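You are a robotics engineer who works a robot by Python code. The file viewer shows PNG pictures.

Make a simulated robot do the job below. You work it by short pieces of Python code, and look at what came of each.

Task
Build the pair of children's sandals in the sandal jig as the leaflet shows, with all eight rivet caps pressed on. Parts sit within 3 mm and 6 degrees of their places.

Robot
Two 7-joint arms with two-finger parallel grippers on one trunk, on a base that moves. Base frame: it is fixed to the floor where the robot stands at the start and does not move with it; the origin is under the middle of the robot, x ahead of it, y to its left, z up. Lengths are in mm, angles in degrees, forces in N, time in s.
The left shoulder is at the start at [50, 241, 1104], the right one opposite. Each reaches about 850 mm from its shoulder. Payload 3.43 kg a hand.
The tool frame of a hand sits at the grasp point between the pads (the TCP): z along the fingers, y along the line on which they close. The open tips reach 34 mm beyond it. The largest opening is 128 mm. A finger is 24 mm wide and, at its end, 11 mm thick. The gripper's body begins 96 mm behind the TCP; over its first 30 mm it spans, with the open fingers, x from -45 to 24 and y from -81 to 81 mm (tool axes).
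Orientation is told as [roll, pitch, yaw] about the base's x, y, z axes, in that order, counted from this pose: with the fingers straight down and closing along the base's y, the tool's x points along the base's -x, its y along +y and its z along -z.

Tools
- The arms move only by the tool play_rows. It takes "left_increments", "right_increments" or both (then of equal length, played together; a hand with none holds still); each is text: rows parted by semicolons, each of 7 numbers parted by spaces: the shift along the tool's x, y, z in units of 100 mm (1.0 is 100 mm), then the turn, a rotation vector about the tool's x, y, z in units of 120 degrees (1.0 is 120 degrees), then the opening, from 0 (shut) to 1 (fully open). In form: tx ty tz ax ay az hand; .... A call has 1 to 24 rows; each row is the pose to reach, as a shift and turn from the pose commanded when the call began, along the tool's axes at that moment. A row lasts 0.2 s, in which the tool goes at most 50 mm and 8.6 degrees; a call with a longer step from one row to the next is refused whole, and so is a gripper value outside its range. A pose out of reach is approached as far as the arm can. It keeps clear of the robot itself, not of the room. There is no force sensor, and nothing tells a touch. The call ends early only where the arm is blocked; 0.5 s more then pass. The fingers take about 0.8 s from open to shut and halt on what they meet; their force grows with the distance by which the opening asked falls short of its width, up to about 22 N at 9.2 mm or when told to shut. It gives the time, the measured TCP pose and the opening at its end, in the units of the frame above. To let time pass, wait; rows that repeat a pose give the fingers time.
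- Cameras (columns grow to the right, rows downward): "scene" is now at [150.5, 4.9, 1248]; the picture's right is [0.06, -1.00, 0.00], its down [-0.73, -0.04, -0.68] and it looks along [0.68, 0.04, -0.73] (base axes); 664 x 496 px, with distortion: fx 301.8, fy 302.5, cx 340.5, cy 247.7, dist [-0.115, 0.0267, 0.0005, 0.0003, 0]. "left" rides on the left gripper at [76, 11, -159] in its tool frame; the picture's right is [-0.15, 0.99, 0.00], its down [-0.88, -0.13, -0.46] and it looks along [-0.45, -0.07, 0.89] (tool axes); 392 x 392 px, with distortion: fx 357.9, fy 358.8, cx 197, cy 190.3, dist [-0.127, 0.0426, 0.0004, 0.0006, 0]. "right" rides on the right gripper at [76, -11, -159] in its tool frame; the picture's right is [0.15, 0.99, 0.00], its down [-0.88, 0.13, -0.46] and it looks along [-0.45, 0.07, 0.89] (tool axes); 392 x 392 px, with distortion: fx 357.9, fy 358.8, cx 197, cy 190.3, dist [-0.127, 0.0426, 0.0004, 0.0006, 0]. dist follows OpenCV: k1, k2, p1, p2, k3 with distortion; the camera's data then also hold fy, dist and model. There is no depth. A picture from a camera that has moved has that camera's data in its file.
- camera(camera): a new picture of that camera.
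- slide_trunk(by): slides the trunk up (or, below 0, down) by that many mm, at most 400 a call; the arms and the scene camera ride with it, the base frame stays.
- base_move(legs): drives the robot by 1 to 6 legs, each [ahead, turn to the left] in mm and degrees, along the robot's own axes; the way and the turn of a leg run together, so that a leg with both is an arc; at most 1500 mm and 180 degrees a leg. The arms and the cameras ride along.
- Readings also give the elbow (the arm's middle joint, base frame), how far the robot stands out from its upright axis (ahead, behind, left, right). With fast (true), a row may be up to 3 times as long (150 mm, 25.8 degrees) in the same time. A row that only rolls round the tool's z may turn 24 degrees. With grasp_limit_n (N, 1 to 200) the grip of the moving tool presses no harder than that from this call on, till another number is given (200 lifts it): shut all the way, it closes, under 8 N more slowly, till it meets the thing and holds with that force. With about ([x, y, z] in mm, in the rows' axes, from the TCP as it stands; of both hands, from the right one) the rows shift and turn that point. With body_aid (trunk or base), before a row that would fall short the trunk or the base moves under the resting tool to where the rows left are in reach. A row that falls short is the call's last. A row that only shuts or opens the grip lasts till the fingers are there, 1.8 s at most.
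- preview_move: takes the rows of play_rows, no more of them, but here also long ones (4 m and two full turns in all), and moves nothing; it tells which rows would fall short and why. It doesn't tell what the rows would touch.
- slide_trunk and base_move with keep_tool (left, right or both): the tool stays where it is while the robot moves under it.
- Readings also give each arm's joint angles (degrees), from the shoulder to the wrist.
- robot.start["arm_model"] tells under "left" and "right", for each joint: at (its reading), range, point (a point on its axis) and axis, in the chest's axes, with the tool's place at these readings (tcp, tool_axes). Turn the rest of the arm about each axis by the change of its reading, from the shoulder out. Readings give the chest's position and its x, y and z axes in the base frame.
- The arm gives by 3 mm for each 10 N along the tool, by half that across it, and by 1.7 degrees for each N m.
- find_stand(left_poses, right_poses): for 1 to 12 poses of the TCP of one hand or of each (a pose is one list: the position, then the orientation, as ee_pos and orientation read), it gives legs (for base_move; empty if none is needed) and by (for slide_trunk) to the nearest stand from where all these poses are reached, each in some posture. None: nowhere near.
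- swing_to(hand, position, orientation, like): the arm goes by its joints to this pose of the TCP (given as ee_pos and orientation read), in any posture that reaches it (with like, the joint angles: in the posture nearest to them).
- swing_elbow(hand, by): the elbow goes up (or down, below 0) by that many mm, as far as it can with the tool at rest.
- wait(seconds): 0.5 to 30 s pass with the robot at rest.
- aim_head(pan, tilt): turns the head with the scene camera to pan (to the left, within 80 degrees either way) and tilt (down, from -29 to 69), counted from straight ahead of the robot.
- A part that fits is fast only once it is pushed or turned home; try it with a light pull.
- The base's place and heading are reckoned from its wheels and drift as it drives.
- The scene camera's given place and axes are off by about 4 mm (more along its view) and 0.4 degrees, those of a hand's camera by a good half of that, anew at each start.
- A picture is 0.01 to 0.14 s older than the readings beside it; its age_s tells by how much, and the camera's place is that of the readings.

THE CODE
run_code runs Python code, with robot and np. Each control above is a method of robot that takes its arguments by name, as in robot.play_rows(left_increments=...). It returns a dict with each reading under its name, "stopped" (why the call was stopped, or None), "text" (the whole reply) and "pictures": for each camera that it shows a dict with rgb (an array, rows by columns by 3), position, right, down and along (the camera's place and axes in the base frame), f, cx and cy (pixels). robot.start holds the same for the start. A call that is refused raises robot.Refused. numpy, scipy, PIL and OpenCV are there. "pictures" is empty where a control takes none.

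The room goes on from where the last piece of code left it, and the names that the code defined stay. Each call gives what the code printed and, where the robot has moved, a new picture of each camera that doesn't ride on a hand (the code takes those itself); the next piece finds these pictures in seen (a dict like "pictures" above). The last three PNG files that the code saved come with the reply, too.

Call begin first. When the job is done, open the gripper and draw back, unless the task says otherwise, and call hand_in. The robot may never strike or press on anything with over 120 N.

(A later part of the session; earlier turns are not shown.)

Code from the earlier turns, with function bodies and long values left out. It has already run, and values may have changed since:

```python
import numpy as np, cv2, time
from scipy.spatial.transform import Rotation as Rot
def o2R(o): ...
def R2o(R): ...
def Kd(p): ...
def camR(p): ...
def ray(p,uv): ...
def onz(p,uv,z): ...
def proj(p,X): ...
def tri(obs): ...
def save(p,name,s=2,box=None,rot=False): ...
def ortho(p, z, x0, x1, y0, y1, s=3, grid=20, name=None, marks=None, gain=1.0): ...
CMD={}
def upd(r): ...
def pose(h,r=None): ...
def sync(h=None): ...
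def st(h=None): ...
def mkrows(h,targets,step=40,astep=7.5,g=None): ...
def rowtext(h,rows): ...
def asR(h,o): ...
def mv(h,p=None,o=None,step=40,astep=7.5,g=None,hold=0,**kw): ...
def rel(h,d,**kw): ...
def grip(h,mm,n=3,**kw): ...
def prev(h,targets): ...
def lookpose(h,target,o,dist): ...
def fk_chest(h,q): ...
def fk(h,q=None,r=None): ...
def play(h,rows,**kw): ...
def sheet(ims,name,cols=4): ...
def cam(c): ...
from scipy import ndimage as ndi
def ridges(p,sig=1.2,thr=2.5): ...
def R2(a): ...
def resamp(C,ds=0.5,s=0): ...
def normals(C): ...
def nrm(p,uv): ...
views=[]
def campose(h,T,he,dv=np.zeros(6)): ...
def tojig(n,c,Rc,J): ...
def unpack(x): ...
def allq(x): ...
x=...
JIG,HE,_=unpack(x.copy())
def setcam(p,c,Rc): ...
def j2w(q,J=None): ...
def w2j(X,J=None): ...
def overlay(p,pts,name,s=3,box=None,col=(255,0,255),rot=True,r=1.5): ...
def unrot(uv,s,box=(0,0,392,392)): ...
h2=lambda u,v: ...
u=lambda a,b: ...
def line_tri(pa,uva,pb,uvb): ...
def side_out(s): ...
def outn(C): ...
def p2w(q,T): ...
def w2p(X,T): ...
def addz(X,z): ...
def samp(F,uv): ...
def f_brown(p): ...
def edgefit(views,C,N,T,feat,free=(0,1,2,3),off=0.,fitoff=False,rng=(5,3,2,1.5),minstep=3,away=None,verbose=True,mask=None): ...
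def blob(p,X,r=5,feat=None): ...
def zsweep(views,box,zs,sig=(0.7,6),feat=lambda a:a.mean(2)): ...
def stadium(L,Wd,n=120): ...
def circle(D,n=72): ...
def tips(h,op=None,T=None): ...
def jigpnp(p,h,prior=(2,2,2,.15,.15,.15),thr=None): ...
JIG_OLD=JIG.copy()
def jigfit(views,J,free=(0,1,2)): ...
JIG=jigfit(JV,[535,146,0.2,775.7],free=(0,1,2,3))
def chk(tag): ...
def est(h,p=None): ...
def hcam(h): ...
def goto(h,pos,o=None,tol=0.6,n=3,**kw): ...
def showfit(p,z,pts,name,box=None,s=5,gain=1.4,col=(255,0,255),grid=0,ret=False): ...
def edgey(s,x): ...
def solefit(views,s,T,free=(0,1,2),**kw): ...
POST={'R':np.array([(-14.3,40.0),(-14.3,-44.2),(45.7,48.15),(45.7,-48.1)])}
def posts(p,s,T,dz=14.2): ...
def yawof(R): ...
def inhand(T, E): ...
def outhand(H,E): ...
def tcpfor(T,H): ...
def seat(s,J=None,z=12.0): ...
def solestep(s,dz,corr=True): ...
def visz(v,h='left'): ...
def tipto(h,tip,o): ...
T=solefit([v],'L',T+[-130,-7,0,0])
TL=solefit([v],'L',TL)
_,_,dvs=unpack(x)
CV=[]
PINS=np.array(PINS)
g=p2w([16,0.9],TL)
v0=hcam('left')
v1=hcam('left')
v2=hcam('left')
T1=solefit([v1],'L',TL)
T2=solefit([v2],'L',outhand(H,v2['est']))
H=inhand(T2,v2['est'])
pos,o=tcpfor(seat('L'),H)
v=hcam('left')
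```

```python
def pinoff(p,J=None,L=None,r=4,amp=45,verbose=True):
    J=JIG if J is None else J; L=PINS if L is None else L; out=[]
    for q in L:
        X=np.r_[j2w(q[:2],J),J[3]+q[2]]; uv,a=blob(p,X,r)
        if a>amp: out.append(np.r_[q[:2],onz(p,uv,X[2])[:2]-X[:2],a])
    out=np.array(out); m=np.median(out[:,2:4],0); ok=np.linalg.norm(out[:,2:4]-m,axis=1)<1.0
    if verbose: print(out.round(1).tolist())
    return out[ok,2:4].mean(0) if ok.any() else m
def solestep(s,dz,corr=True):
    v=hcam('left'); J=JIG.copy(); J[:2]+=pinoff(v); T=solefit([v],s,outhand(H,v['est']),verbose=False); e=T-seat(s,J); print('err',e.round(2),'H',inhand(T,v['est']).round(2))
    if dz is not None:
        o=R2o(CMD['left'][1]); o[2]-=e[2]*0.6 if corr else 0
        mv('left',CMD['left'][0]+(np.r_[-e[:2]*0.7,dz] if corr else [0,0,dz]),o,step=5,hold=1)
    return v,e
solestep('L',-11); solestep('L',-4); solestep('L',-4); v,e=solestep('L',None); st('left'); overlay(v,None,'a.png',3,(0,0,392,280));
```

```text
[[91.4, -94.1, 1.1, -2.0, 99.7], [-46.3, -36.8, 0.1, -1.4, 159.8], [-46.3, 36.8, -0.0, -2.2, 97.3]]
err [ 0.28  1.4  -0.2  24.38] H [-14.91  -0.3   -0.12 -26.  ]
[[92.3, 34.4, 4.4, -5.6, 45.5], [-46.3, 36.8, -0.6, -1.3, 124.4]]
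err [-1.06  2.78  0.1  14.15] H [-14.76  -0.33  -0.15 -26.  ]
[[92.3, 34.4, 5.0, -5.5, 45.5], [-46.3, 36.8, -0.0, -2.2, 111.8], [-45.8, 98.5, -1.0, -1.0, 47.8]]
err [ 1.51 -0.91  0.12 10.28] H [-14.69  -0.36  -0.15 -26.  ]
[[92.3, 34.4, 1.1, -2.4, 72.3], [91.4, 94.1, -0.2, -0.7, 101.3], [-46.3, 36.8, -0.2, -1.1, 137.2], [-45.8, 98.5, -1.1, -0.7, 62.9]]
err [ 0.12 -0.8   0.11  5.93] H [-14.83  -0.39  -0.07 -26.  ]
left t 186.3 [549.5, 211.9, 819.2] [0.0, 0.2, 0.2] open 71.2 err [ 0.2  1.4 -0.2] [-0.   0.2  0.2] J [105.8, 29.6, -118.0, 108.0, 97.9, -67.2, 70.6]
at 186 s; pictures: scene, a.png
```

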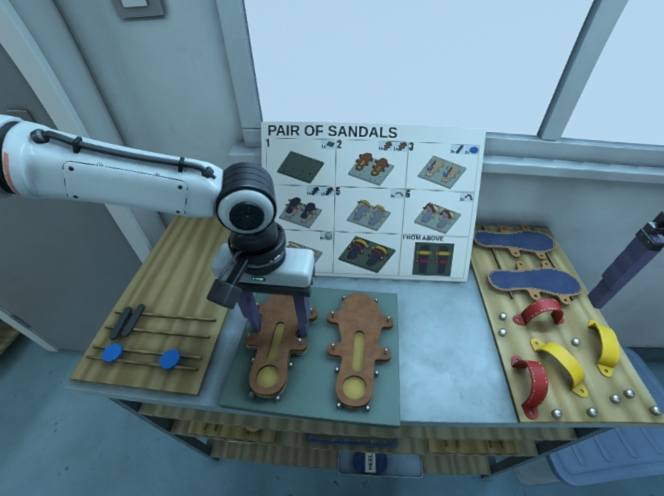

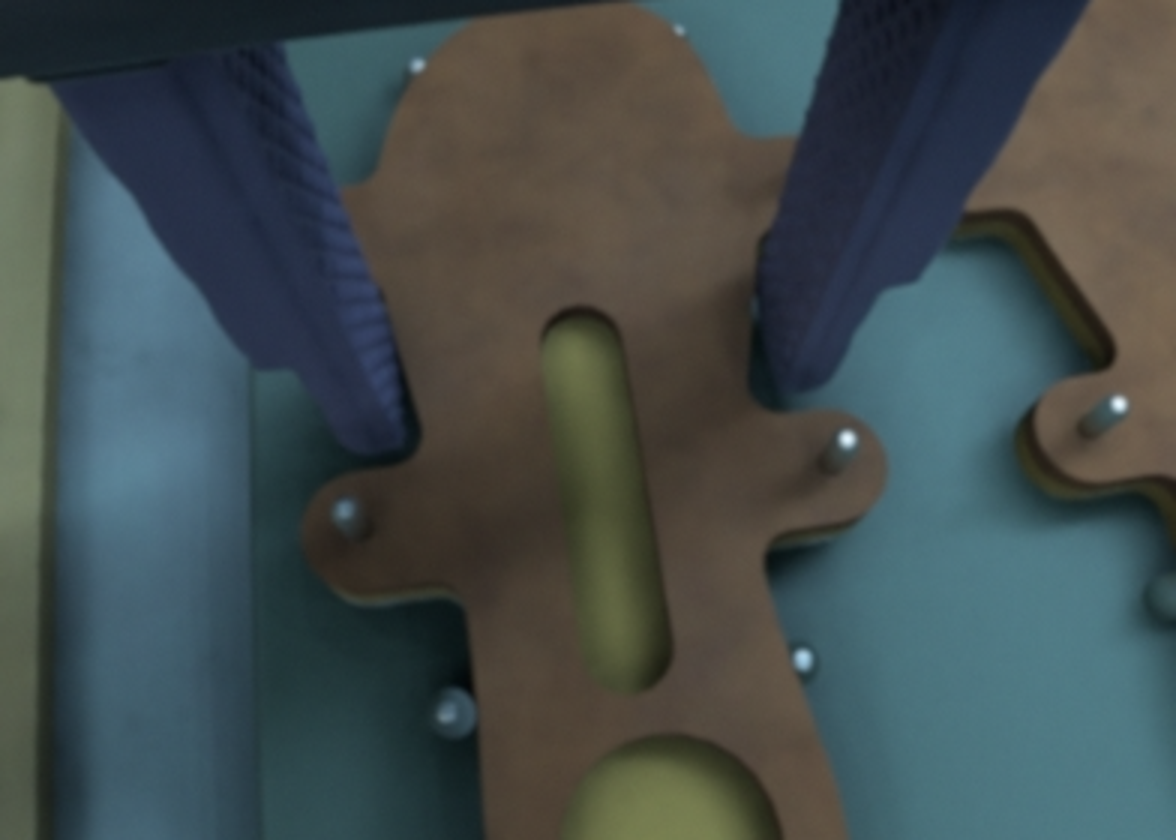

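```python
solestep('L',-4); solestep('L',-2.7,corr=False); v,e=solestep('L',None); st('left')
grip('left',86,n=4); rel('left',[0,0,25],step=10); rel('left',[0,0,40],step=25,g=1.0)
JV=[]
for pos,o in [([510,145,900],[0,0,0]),([540,180,900],[0,0,-90]),([540,120,900],[0,0,70])]:
    mv('left',pos,o,hold=2); JV.append(hcam('left'))
SOLE={}
for v in JV:
    d=pinoff(v,verbose=False); J=JIG.copy(); J[:2]+=d; print('pins',d.round(2))
    for s in 'RL':
        T=solefit([v],s,seat(s,J),verbose=False); print(s,(T-seat(s,J)).round(2))
for s in 'RL': SOLE[s]=solefit(JV,s,seat(s),free=(0,1,2,3))
ortho(JV[1],787.4,420,650,10,280,s=4,name='a.png',gain=1.4,grid=0);
```

```text
[[92.3, 34.4, 1.1, -2.4, 70.3], [91.4, 94.1, -0.2, -0.7, 97.4], [-46.3, 36.8, -0.2, -1.1, 131.4], [-45.8, 98.5, -1.1, -0.7, 60.0]]
err [ 0.14 -0.81  0.12  5.93] H [-14.81  -0.4   -0.07 -26.  ]
[[92.3, 34.4, -0.2, -1.3, 114.8], [91.4, 94.1, -0.6, -1.3, 102.4], [-46.3, 36.8, -0.2, -1.4, 119.8], [-45.8, 98.5, -1.2, -1.1, 53.3]]
err [-1.11 -0.73  0.56  2.75] H [-15.96  -0.69   0.42 -26.  ]
[[92.3, 34.4, -0.2, -1.1, 129.5], [91.4, 94.1, -0.7, -0.9, 112.0], [-46.3, 36.8, -0.4, -1.2, 144.3], [-45.8, 98.5, -0.9, -1.0, 73.4]]
err [ 0.22 -0.44 -0.03  0.22] H [-14.32  -0.46  -0.13 -26.  ]
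left t 187.4 [548.6, 212.1, 814.5] [-0.2, -0.1, 0.1] open 71.1 err [-0.6  1.1  1.8] [-0.2 -0.1  0.2] J [105.4, 29.3, -119.2, 108.1, 96.9, -65.7, 71.0]
pins [-0.48 -1.04]
R [ 0.37  0.29 -0.07  0.  ]
L [-0.18 -0.29 -0.05  0.  ]
pins [-1.02 -0.89]
R [0.86 0.11 0.1  0.  ]
L [ 0.08 -0.29  0.13  0.  ]
pins [-0.65 -0.94]
R [ 0.49  0.33 -0.2   0.  ]
L [ 0.06 -0.11  0.12  0.  ]
fit [534.4   77.6   -0.13 787.67] off 1.3 n 765 mad 0.2
fit [533.91 211.19   0.01 787.71] off 1.3 n 838 mad 0.2
at 200 s; pictures: scene, a.png
```

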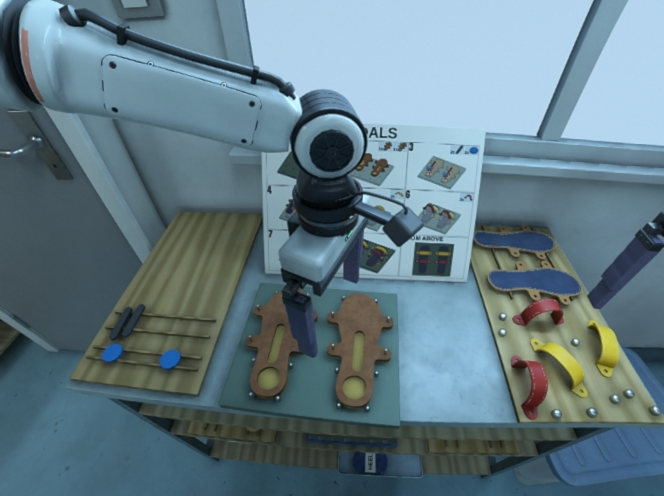

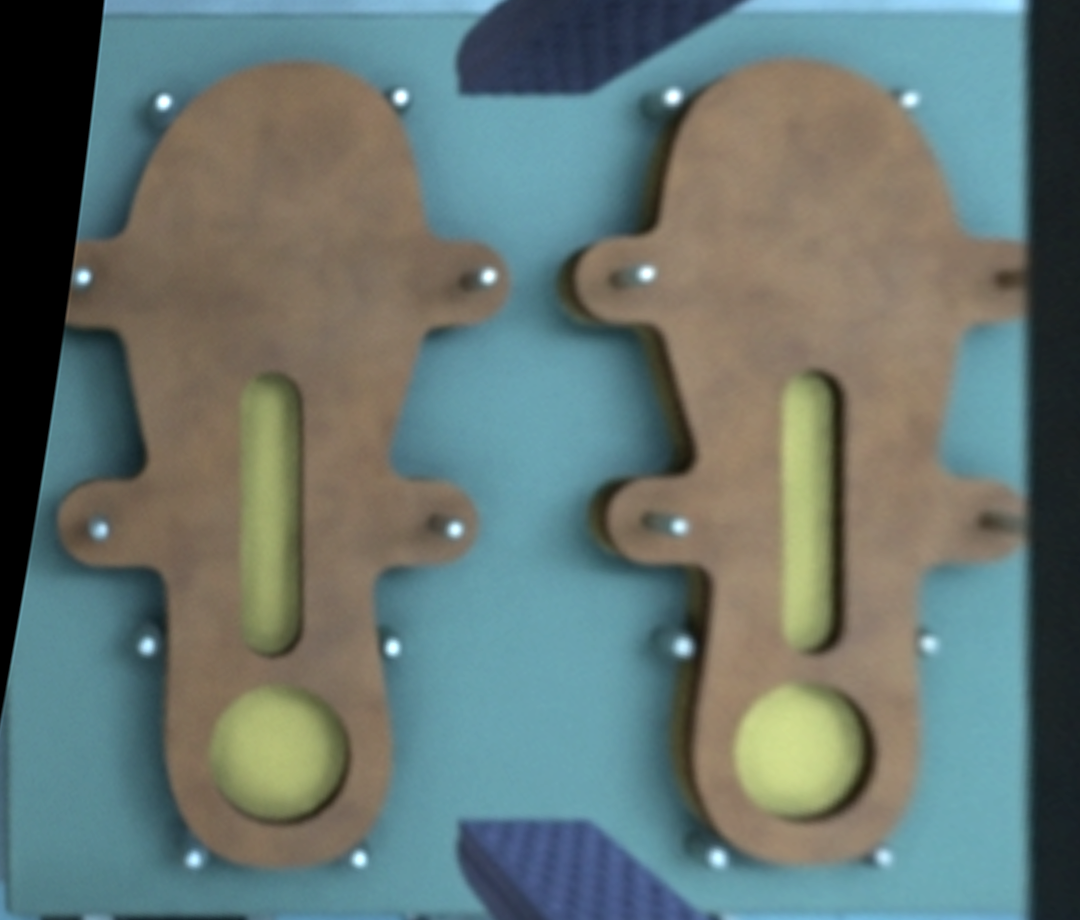

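```python
JIG[:2]+=[-0.7,-0.95]
KV=[]
for pos,o in [([480,500,880],[0,0,0]),([520,490,860],[0,0,0]),([510,480,860],[0,0,-90]),([500,490,860],[0,0,70]),([490,470,840],[-35,0,90-0])]:
    if o[0]: o=R2o(Rot.from_euler('z',70,degrees=True).as_matrix()@o2R([0,-35,0]))
    t=prev('left',[(pos,o)])
    if 'every' not in t: print(pos,t); continue
    if len(KV)==0: mv('left',[520,330,900],[0,0,20])
    mv('left',pos,o,hold=2); KV.append(hcam('left'))
sheet([ortho(p,776,440,590,460,550,s=4,gain=1.6) for p in KV],'a.png',5)
save(KV[-1],'b.png',3,rot=True,box=(0,0,392,280))
```

```text
at 214 s; pictures: scene, a.png, b.png
```

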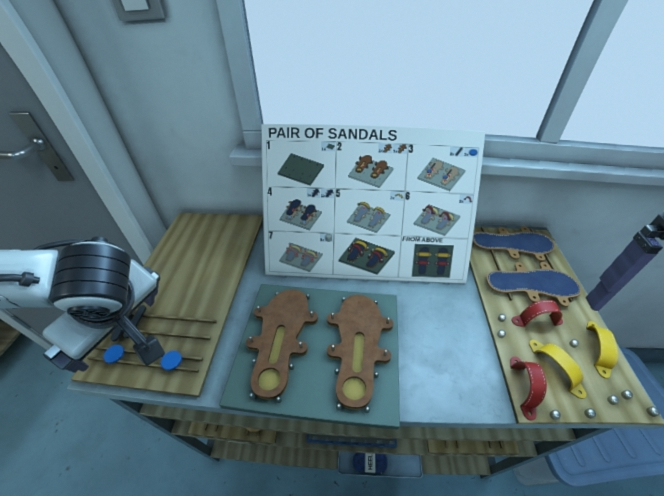

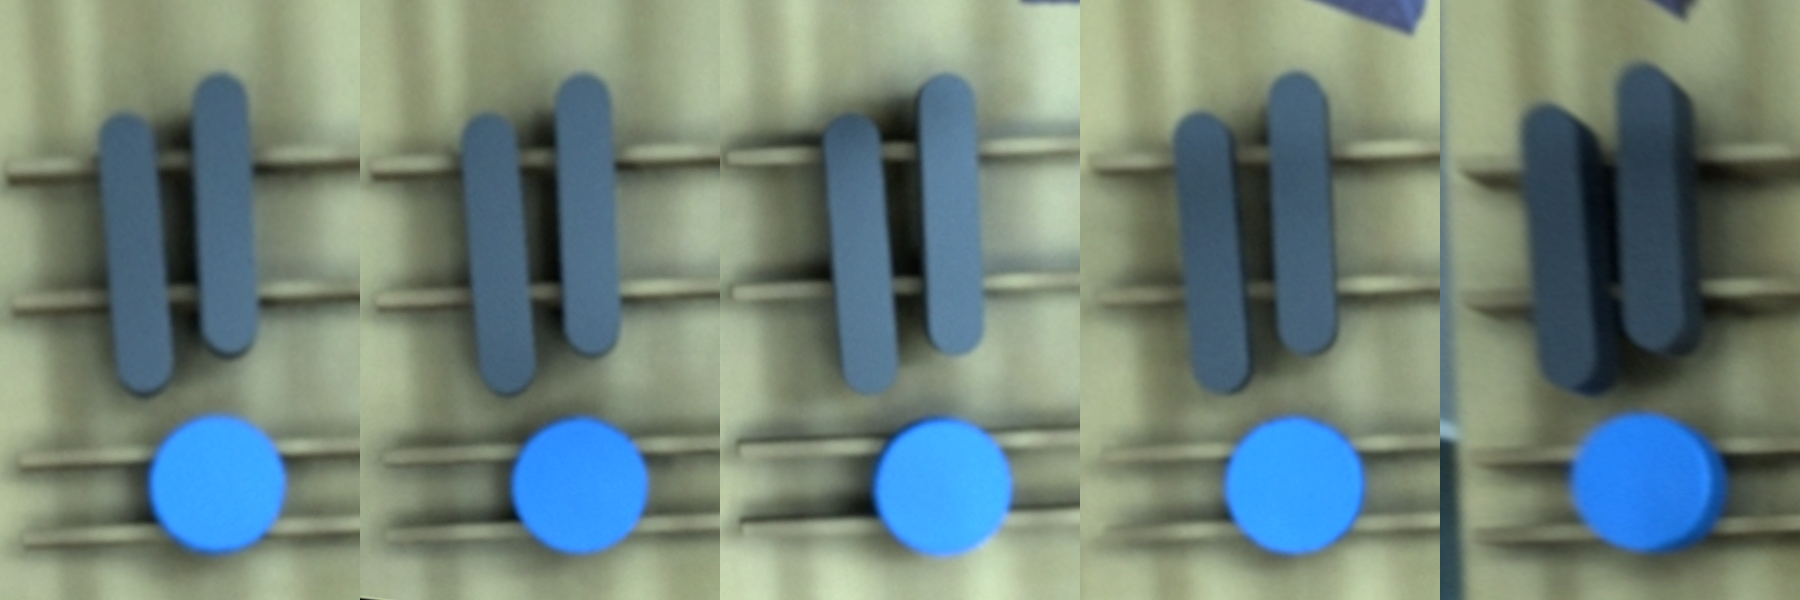

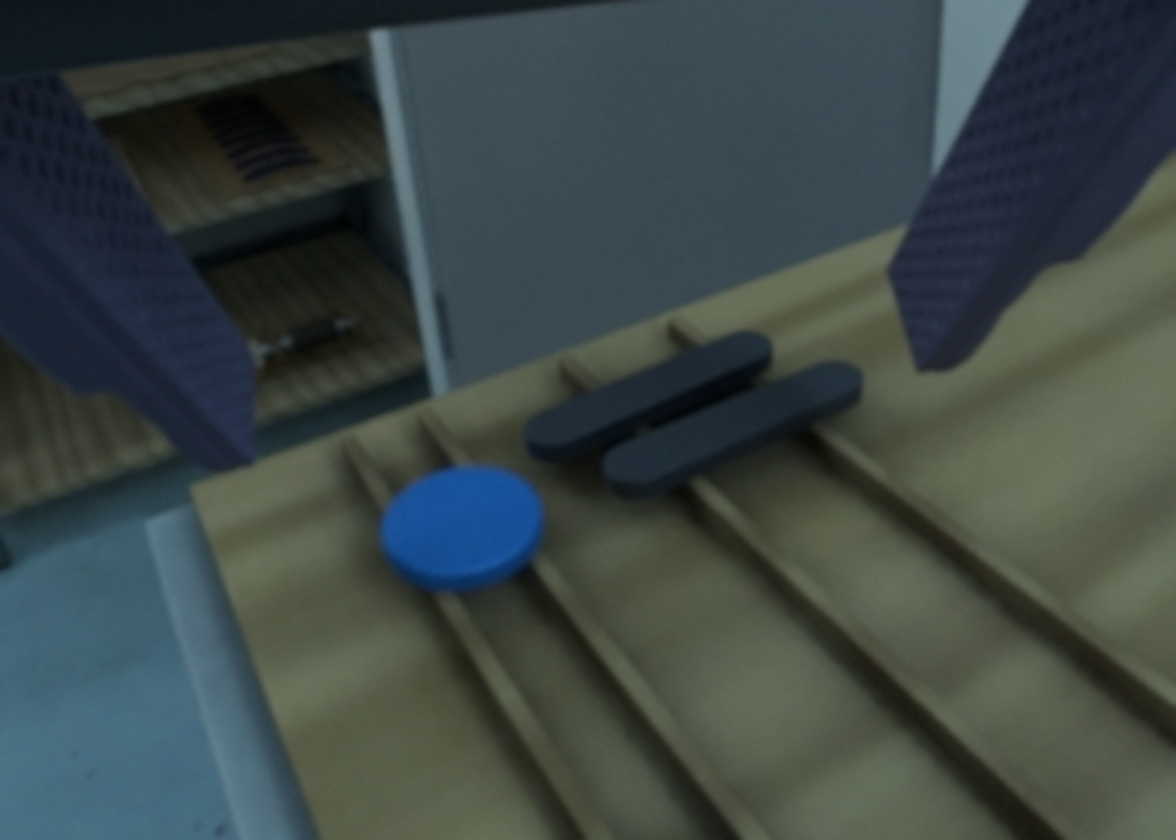

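```python
def f_blue(p):
    a=p['rgb'].astype(float); return ndi.gaussian_filter((a[...,2]-a[...,1])/2,0.7)
def f_steel(p):
    a=p['rgb'].astype(float); return ndi.gaussian_filter((a[...,2]-a[...,1])*1.0,0.7)
def f_dark(p):
    a=p['rgb'].astype(float); return -ndi.gaussian_filter(a[...,1],0.7)
def f_ngreen(p):
    a=p['rgb'].astype(float); return ndi.gaussian_filter(a[...,0]-a[...,1],0.7)
CC=circle(34); CN=outn(CC); SC=stadium(70,14); SN=outn(SC)
CU=[edgefit(KV,CC,CN,[469,500,0,776],f_blue,free=(0,1,3),fitoff=True,away=0.0)]
SH=[edgefit(KV,SC,SN,T0,f_steel,free=(0,1,2,3),fitoff=True,away=0.0,minstep=2) for T0 in ([537,494,2,776],[526.5,516,4,776])]
for s in 'RL':
    sg=1 if s=='R' else -1
    for f in (f_brown,f_ngreen,f_dark):
        C=circle(35); Tp=edgefit(JV,C,-outn(C),[*p2w([-73,sg],SOLE[s]),0,787.7],f,free=(0,1),fitoff=True,away=0,rng=(2,1.5),minstep=2); print('   ',w2p(Tp,SOLE[s]).round(2))
        C=stadium(71,15); Ts=edgefit(JV,C,-outn(C),[*p2w([-13,-sg],SOLE[s]),SOLE[s][2],787.7],f,free=(0,1,2),fitoff=True,away=0,rng=(2,1.5),minstep=2); print('   ',w2p(Ts,SOLE[s]).round(2),(Ts[2]-SOLE[s][2]).round(2))
# side view: bottom edge
q=KV[-1]
for z in (772,):
    a=overlay(q,np.r_[addz(p2w(CC[::2],CU[0]),CU[0][3]),addz(p2w(CC[::2],CU[0]),CU[0][3]-4),addz(p2w(SC[::3],SH[0]),SH[0][3]),addz(p2w(SC[::3],SH[0]),SH[0][3]-4)],'a.png',8,(95,70,275,180),r=1.2)
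```

```text
fit [468.49 495.38   0.   780.01] off -0.35 n 213 mad 0.2
fit [535.3  493.43   2.37 779.76] off 0.07 n 361 mad 0.31
fit [525.72 515.73   4.64 779.83] off -0.1 n 404 mad 0.3
fit [461.74  79.08   0.   787.7 ] off -0.04 n 86 mad 0.15
    [-72.66   1.32]
fit [522.02  76.68  -0.09 787.7 ] off -0.37 n 179 mad 0.11
    [-12.37  -0.94] 0.04
fit [461.76  78.86   0.   787.7 ] off -0.01 n 85 mad 0.1
    [-72.63   1.11]
fit [521.99  76.54  -0.12 787.7 ] off -0.3 n 179 mad 0.1
    [-12.41  -1.09] 0.01
fit [461.8   79.17   0.   787.7 ] off 0.34 n 56 mad 0.09
    [-72.6    1.41]
fit [521.07  78.41   0.03 787.7 ] off 1.65 n 181 mad 0.17
    [-13.32   0.78] 0.16
fit [461.12 210.17   0.   787.7 ] off -0.09 n 71 mad 0.11
    [-72.79  -1.  ]
fit [521.51 212.01  -0.01 787.7 ] off -0.29 n 186 mad 0.13
    [-12.4    0.82] -0.03
fit [461.16 210.07   0.   787.7 ] off -0.05 n 71 mad 0.1
    [-72.76  -1.09]
fit [521.47 211.98  -0.04 787.7 ] off -0.24 n 186 mad 0.11
    [-12.45   0.8 ] -0.05
fit [461.03 210.16   0.   787.7 ] off 0.13 n 34 mad 0.11
    [-72.89  -1.01]
fit [521.49 211.98   0.14 787.7 ] off -0.04 n 127 mad 0.2
    [-12.42   0.79] 0.13
at 214 s; pictures: a.png
```

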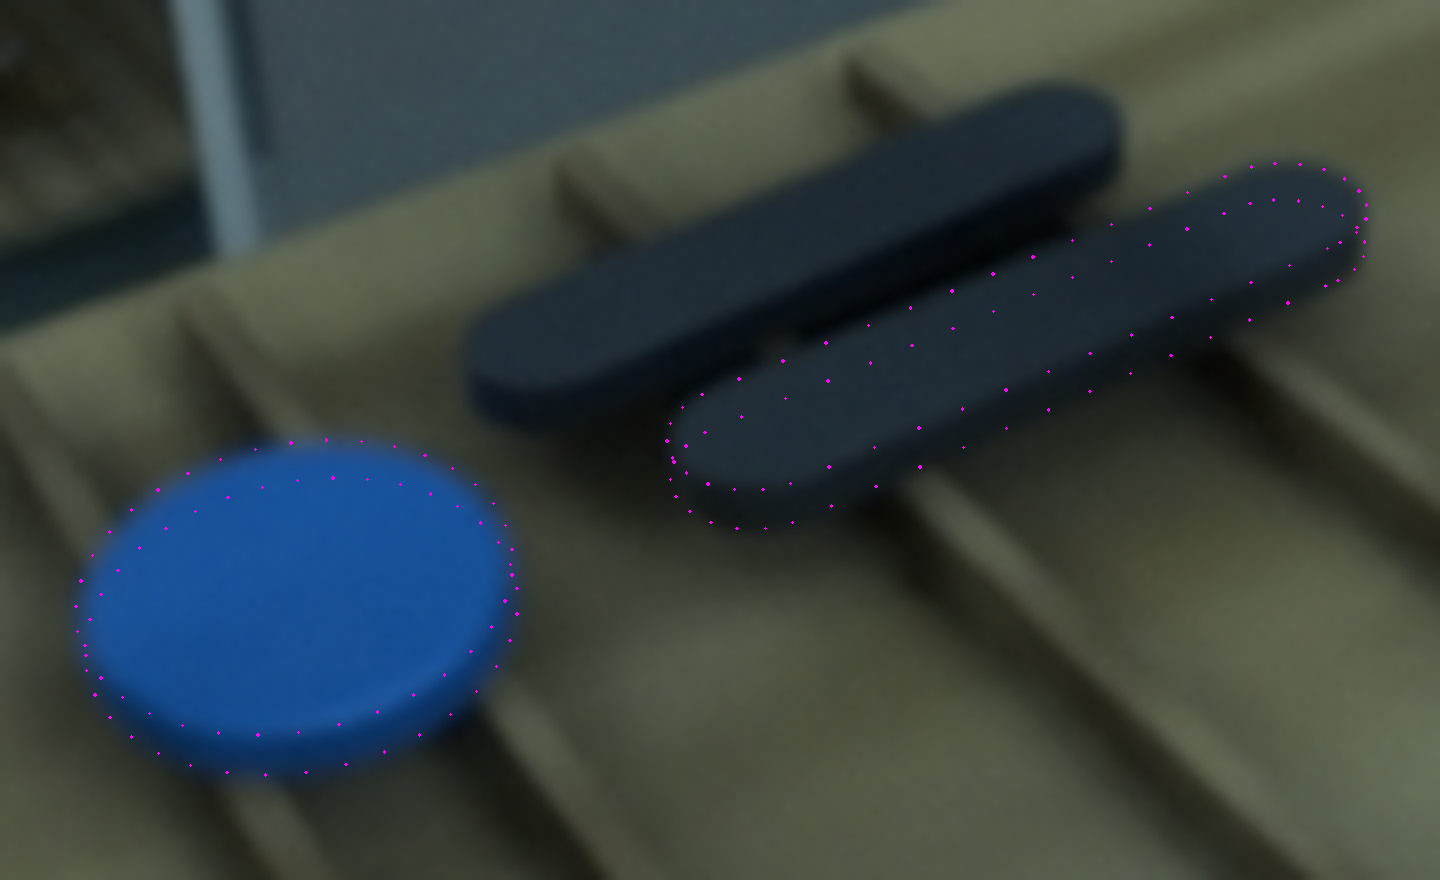

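```python
print('rails',zsweep(KV[:3],(510,560,462,480),np.arange(766,782,.25),sig=(.4,3)),zsweep([KV[0],KV[1],KV[3]],(450,490,520,545),np.arange(766,782,.25),sig=(.4,3)))
POCK={'R':np.array([-72.7,1.1]),'L':np.array([-72.7,-1.1])}; SLOT={'R':np.array([-12.6,-0.9]),'L':np.array([-12.6,0.9])}
mv('left',[480,440,880],[0,0,20]); mv('left',[474,387,850],[0,0,0],g=50/128,hold=2)
v=hcam('left'); T=edgefit([v],CC,CN,[474,387,0,779.8],f_blue,free=(0,1),off=-0.35,away=-0.1); CU.append(T)
print(goto('left',[T[0],T[1],825],step=15)); v=hcam('left'); T=edgefit([v],CC,CN,T,f_blue,free=(0,1,3),off=-0.35,away=-0.1); overlay(v,addz(p2w(CC[::2],T),T[3]),'a.png',3,(0,0,392,280));
```

```text
rails (771.2, np.float64(0.94)) (772.2, np.float64(0.91))
fit [473.1  385.68   0.   779.8 ] off -0.35 n 47 mad 0.1
[1.22 0.55 0.38]
fit [472.82 386.07   0.   779.8 ] off -0.35 n 47 mad 0.08
at 220 s; pictures: scene, a.png
```

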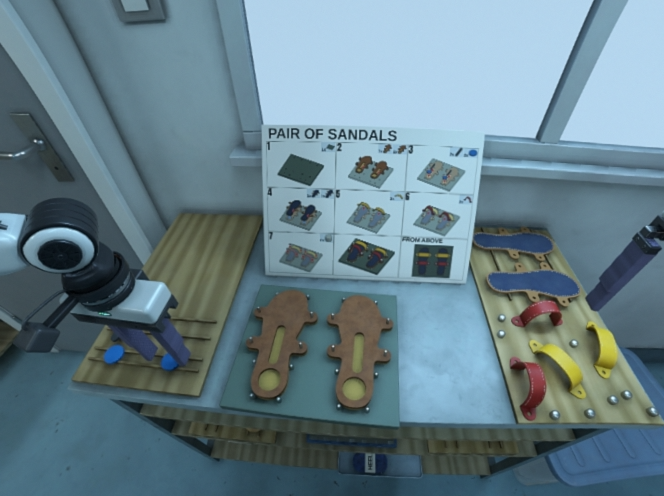

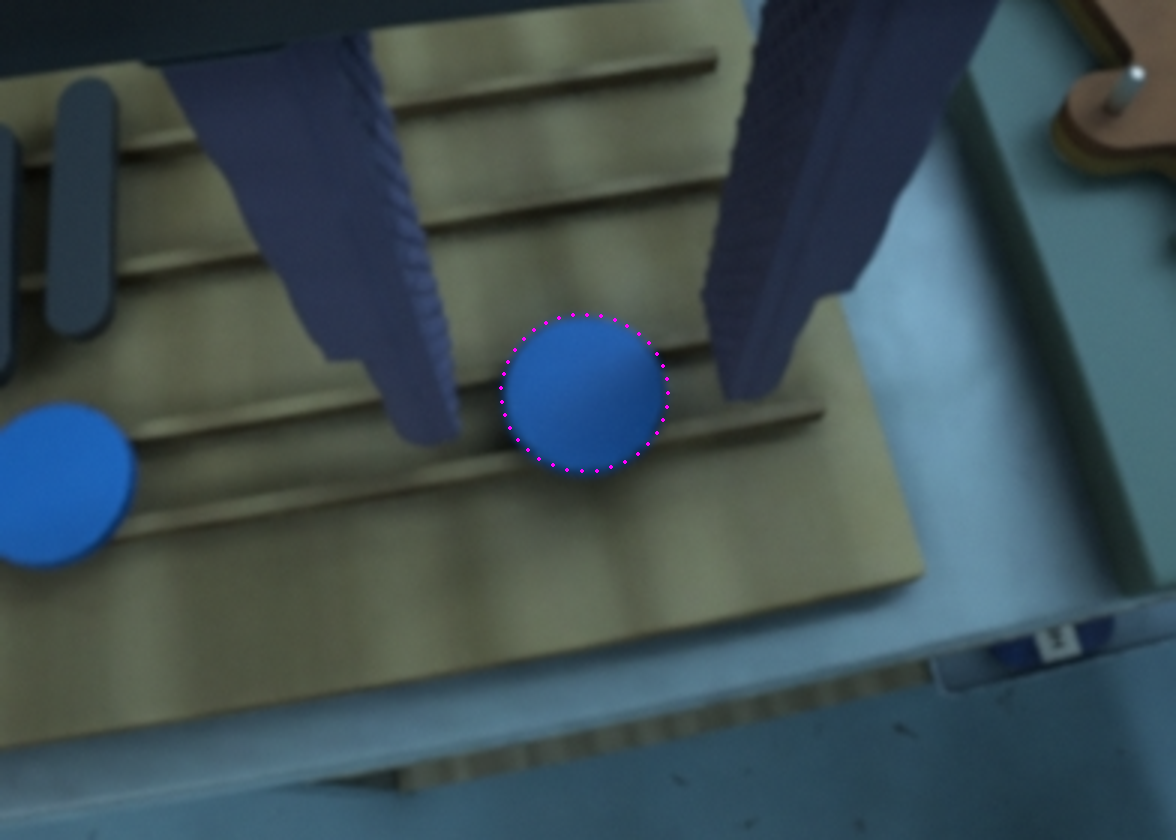

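```python
def zrep(h,tag=''):
    print(tag,'cmd',CMD[h][0].round(1),'read',pose(h)[0],'fk',fk(h)[0].round(1))
rel('left',np.r_[T[:2]-est('left')[0][:2],-8],step=5,g=42/128,hold=1)
for z in (814,812,811,810,809):
    mv('left',np.r_[CMD['left'][0][:2],z],step=5,hold=1); v=hcam('left'); T=edgefit([v],CC,CN,CU[1],f_blue,free=(0,1,3),off=-0.35,away=-0.15,verbose=False); zrep('left',inhand(T,v['est']).round(2))
```

```text
[  1.68   0.29   0.05 -34.27] cmd [472.5 385.6 814. ] read [472.2 385.4 813.2] fk [470.7 386.2 812.8]
[  1.03   0.23   0.06 -32.71] cmd [472.5 385.6 812. ] read [472.  385.4 811.1] fk [471.3 386.6 811.3]
[  1.37   0.18   0.   -31.64] cmd [472.5 385.6 811. ] read [471.4 386.4 811.2] fk [471.1 386.2 810.3]
[  0.28   0.08   0.   -31.53] cmd [472.5 385.6 810. ] read [473.1 385.3 811.2] fk [472.1 386.7 810.2]
[  0.33   0.15   0.08 -31.11] cmd [472.5 385.6 809. ] read [471.3 385.9 810.9] fk [472.2 386.2 809.9]
at 223 s; pictures: scene
```

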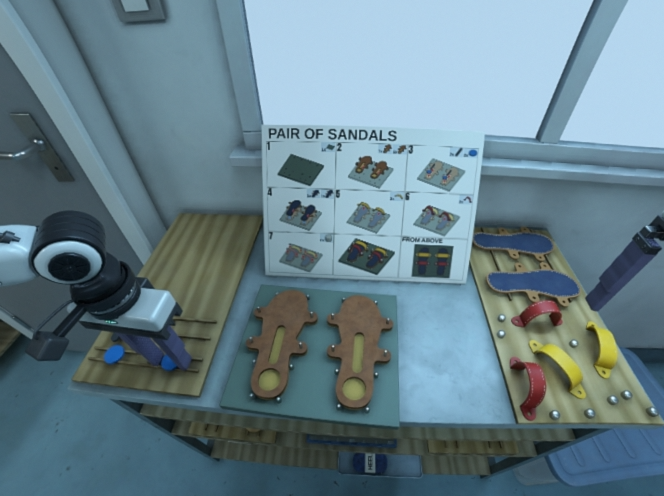

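```python
mv('left',np.r_[CMD['left'][0][:2],812.4],step=5,hold=1); v=hcam('left'); T=edgefit([v],CC,CN,CU[1],f_blue,free=(0,1,3),off=-0.35,away=-0.15,verbose=False); zrep('left',inhand(T,v['est']).round(2))
print(grip('left',0,n=4,grasp_limit_n=15)); v1=hcam('left'); T=edgefit([v1],CC,CN,CU[1],f_blue,free=(0,1,3),off=-0.35,away=-0.15,verbose=False); zrep('left',inhand(T,v1['est']).round(2)); H=inhand(T,v1['est'])
rel('left',[0,0,10],step=5); rel('left',[0,0,30],step=15,hold=1); v2=hcam('left'); T=edgefit([v2],CC,CN,outhand(H,v2['est']),f_blue,free=(0,1,3),off=-0.35,away=-0.15,verbose=False); zrep('left',inhand(T,v2['est']).round(2)); st('left')
sheet([overlay(q,None,None,5,(120,80,280,200)) for q in (v1,v2)],'a.png',2)
```

```text
[  1.28   0.16  -0.   -32.86] cmd [472.5 385.6 812.4] read [471.1 386.2 811.9] fk [471.2 386.2 811.8]
32.7
[  3.17  -0.48  -0.   -36.12] cmd [472.5 385.6 812.4] read [471.1 386.2 811.9] fk [471.  386.5 811.7]
[  4.7   -0.63  -0.   -38.85] cmd [472.5 385.6 852.4] read [471.3 386.8 854.1] fk [471.4 387.  853.4]
left t 226.6 [471.3, 386.8, 854.1] [-0.1, -0.2, -0.1] open 32.7 err [-1.2  1.2  1.7] [-0.1 -0.2 -0.1] J [108.6, 71.4, -115.0, 127.7, 90.1, -80.4, 52.0]
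at 227 s; pictures: scene, a.png
```

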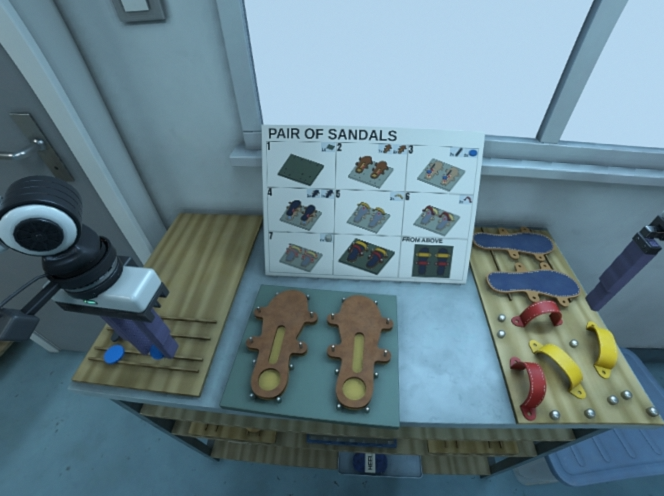

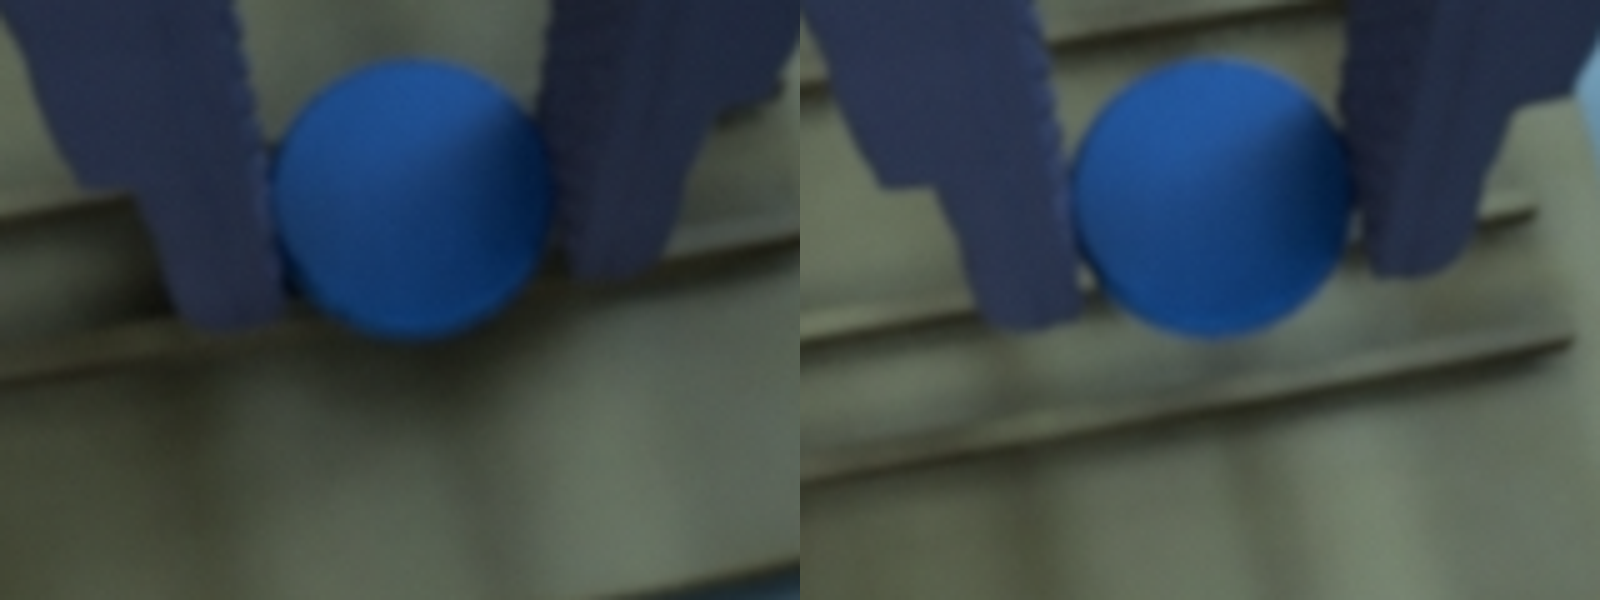

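```python
CH=np.abs(CC[:,1])<14
def cushfit(v,H):
    T=edgefit([v],CC[CH],CN[CH],outhand(H,v['est']),f_blue,free=(0,1),off=-0.35,away=-0.05,verbose=False,rng=(3,2,1.5)); return T
H=np.array([1.28,0.16,0,-32.86])
for q in (v1,v2): print(inhand(cushfit(q,H),q['est']))
H=inhand(cushfit(v2,H),v2['est']); H[2]=0
def solerefs(s):
    C=np.r_[side_out(s)[::3]+outn(side_out(s))[::3]*1.3]; N=outn(side_out(s))[::3]
    return C,N
def soleloc(v,s,slot=True,free=(0,1),verbose=False):
    C,N=solerefs(s)
    if slot:
        S_=stadium(71.6,15.6); C=np.r_[C,S_+SLOT[s]]; N=np.r_[N,-outn(S_)]
    return edgefit([v],C,N,SOLE[s],f_brown,free=free,away=-0.05,verbose=verbose,rng=(3,2,1.2))
def cushstep(s,dz,gain=0.7):
    v=hcam('left'); Ts=soleloc(v,s); T=cushfit(v,H); e=T[:2]-p2w(POCK[s],Ts)
    pe=np.nanmedian(posts(v,s,Ts)-p2w(POST[s],Ts),0)
    print('err',e.round(2),'sole',(Ts-SOLE[s]).round(2),'posts',pe.round(2),'gap',(T[3]-4-Ts[3]).round(1),'H',inhand(T,v['est']).round(2),end=' '); zrep('left')
    if dz is not None: rel('left',np.r_[-e*gain,dz],step=5,hold=1)
    return v,e
pos,o=tcpfor(np.r_[p2w(POCK['R'],SOLE['R']),0,SOLE['R'][3]+4],H); print(pos)
mv('left',[pos[0],300,860]); mv('left',pos+[0,0,35],o); mv('left',pos+[0,0,10],step=10,hold=1)
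cushstep('R',-5); v,e=cushstep('R',None); overlay(v,addz(p2w(circle(35)+POCK['R'],soleloc(v,'R')),787.7),'a.png',3,(0,0,392,280));
```

```text
[  1.51643882  -0.37542372   0.         -32.86      ]
[  1.64647117  -0.37517554   0.         -32.86      ]
[460.05277291  79.23464876 824.52981046]
code48:18: RuntimeWarning: All-NaN slice encountered
  pe=np.nanmedian(posts(v,s,Ts)-p2w(POST[s],Ts),0)
err [-0.93 -0.53] sole [ 0.39 -0.28  0.    0.  ] posts [nan nan] gap 9.9 H [  1.88  -0.36   0.   -32.86]  cmd [460.1  79.2 834.5] read [459.5  79.2 834.4] fk [458.8  77.8 834.6]
err [ 0.8 -0.3] sole [ 0.17 -0.56  0.    0.  ] posts [nan nan] gap 5.4 H [  1.87  -0.36   0.   -32.86]  cmd [460.7  79.6 829.5] read [460.7  78.3 829.6] fk [460.7  78.1 830.8]
at 231 s; pictures: scene, a.png
```

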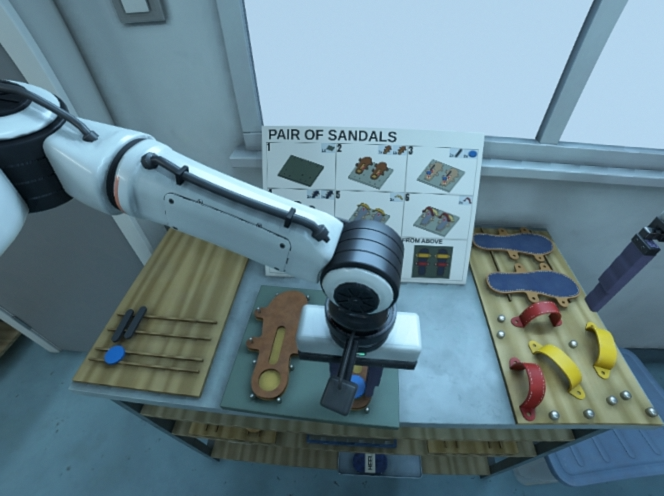

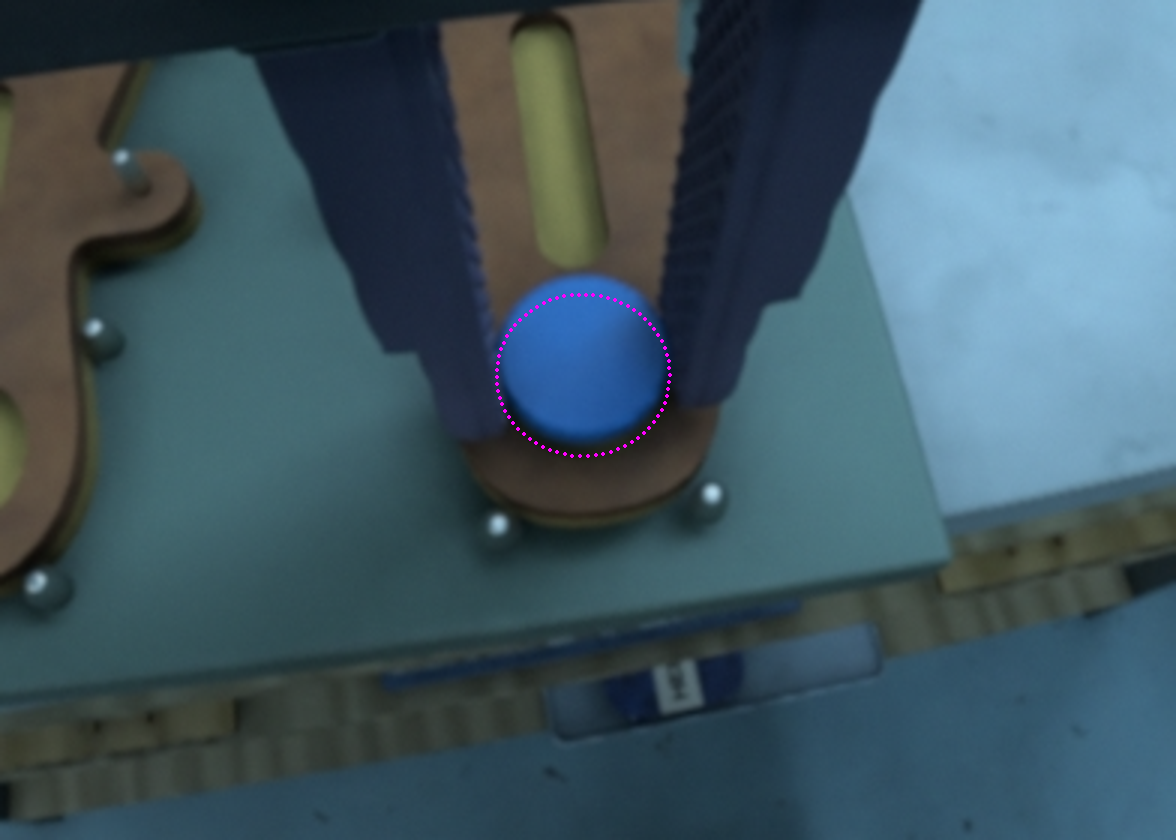

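```python
import warnings; warnings.filterwarnings('ignore')
cushstep('R',-3)
for i in range(4):
    v,e=cushstep('R',None); print('   pins',pinoff(v,verbose=False).round(2))
    if np.linalg.norm(e)<0.4: break
    rel('left',np.r_[-e*0.6,0],hold=1)
rel('left',[0,0,-2],step=2,hold=1); cushstep('R',None); rel('left',[0,0,-2.5],step=2,hold=1); v,e=cushstep('R',None)
overlay(v,None,'a.png',6,(110,80,290,220));
```

```text
err [ 0.85 -0.3 ] sole [ 0.1  -0.52  0.    0.  ] posts [nan nan] gap 5.4 H [  1.85  -0.32   0.   -32.86]  cmd [460.7  79.6 829.5] read [460.7  78.3 829.6] fk [460.7  78.1 830.8]
err [0.99 0.57] sole [ 0.17 -0.32  0.    0.  ] posts [nan nan] gap 2.8 H [  1.83  -0.37   0.   -32.86]  cmd [460.1  79.8 826.5] read [462.2  80.4 828.2] fk [460.5  78.6 827.4]
   pins [-0.06 -0.57]
err [-0.4  -0.14] sole [-0.41  0.52  0.    0.  ] posts [nan nan] gap 2.2 H [  1.83  -0.32   0.   -32.86]  cmd [459.5  79.5 826.5] read [460.6  78.8 826. ] fk [458.4  80.3 827.8]
   pins [-0.5   0.12]
err [-0.27  0.06] sole [-0.65  0.29  0.    0.  ] posts [nan nan] gap 2.0 H [  1.79  -0.29   0.   -32.86]  cmd [459.8  79.6 826.5] read [460.8  78.8 825.8] fk [458.   80.1 827.4]
   pins [-0.73 -0.07]
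err [-0.62  0.03] sole [-0.33  0.74  0.    0.  ] posts [nan nan] gap 0.5 H [  1.77  -0.33   0.   -32.86]  cmd [459.8  79.6 824.5] read [459.5  79.5 825.2] fk [458.7  80.5 825.5]
err [-0.2  -0.17] sole [-1.27  0.6   0.    0.  ] posts [nan nan] gap -1.6 H [  1.42  -0.33   0.   -32.86]  cmd [459.8  79.6 822. ] read [459.3  78.7 823.8] fk [458.4  80.  824.1]
at 234 s; pictures: scene, a.png
```

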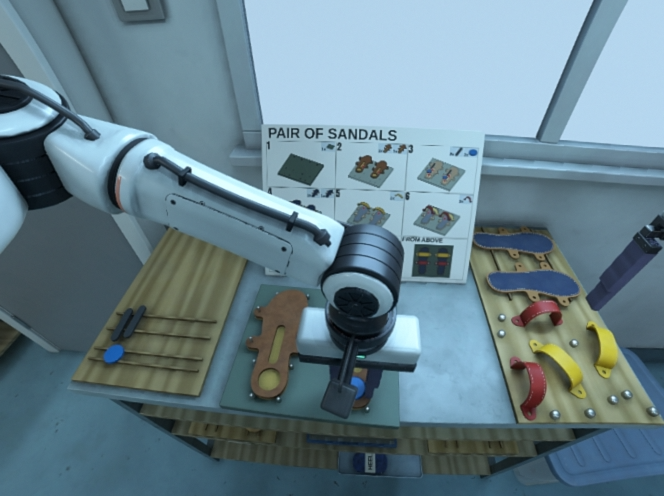

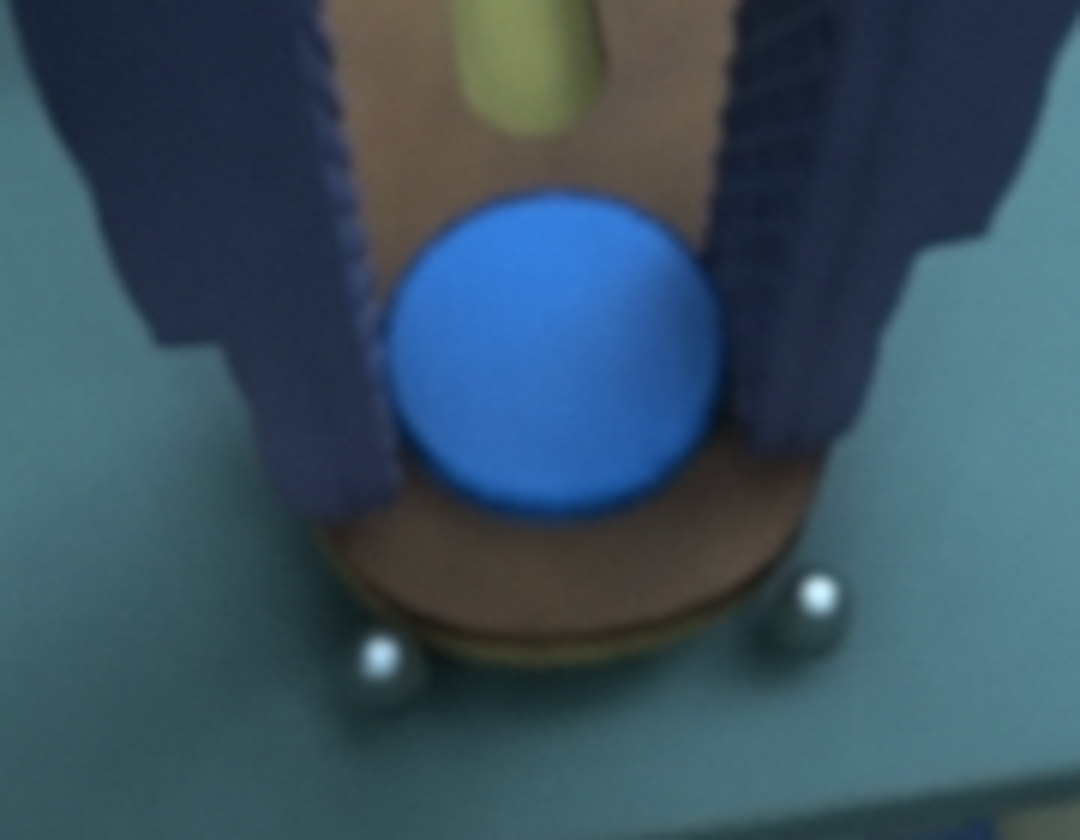

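```python
rel('left',[0.8,0,1.2],hold=1); v,e=cushstep('R',None)
grip('left',42,n=3); v1=hcam('left'); rel('left',[0,0,20],step=10,hold=1); v2=hcam('left')
Ts=soleloc(v2,'R'); T=edgefit([v2],CC,CN,[*p2w(POCK['R'],Ts),0,787.7],f_blue,free=(0,1),off=-0.35,away=-0.1); print(w2p(T,Ts)-POCK['R'])
sheet([overlay(q,None,None,5,(120,70,280,200)) for q in (v,v1,v2)],'a.png',2)
```

```text
err [-0.59 -0.09] sole [-0.39  0.56  0.    0.  ] posts [nan nan] gap -0.8 H [  1.35  -0.3    0.   -32.86]  cmd [460.6  79.6 823.2] read [459.5  78.6 823.8] fk [458.8  80.3 824.1]
fit [460.61  79.75   0.   787.7 ] off -0.35 n 48 mad 0.1
[-0.16755979  0.12177583]
at 237 s; pictures: scene, a.png
```

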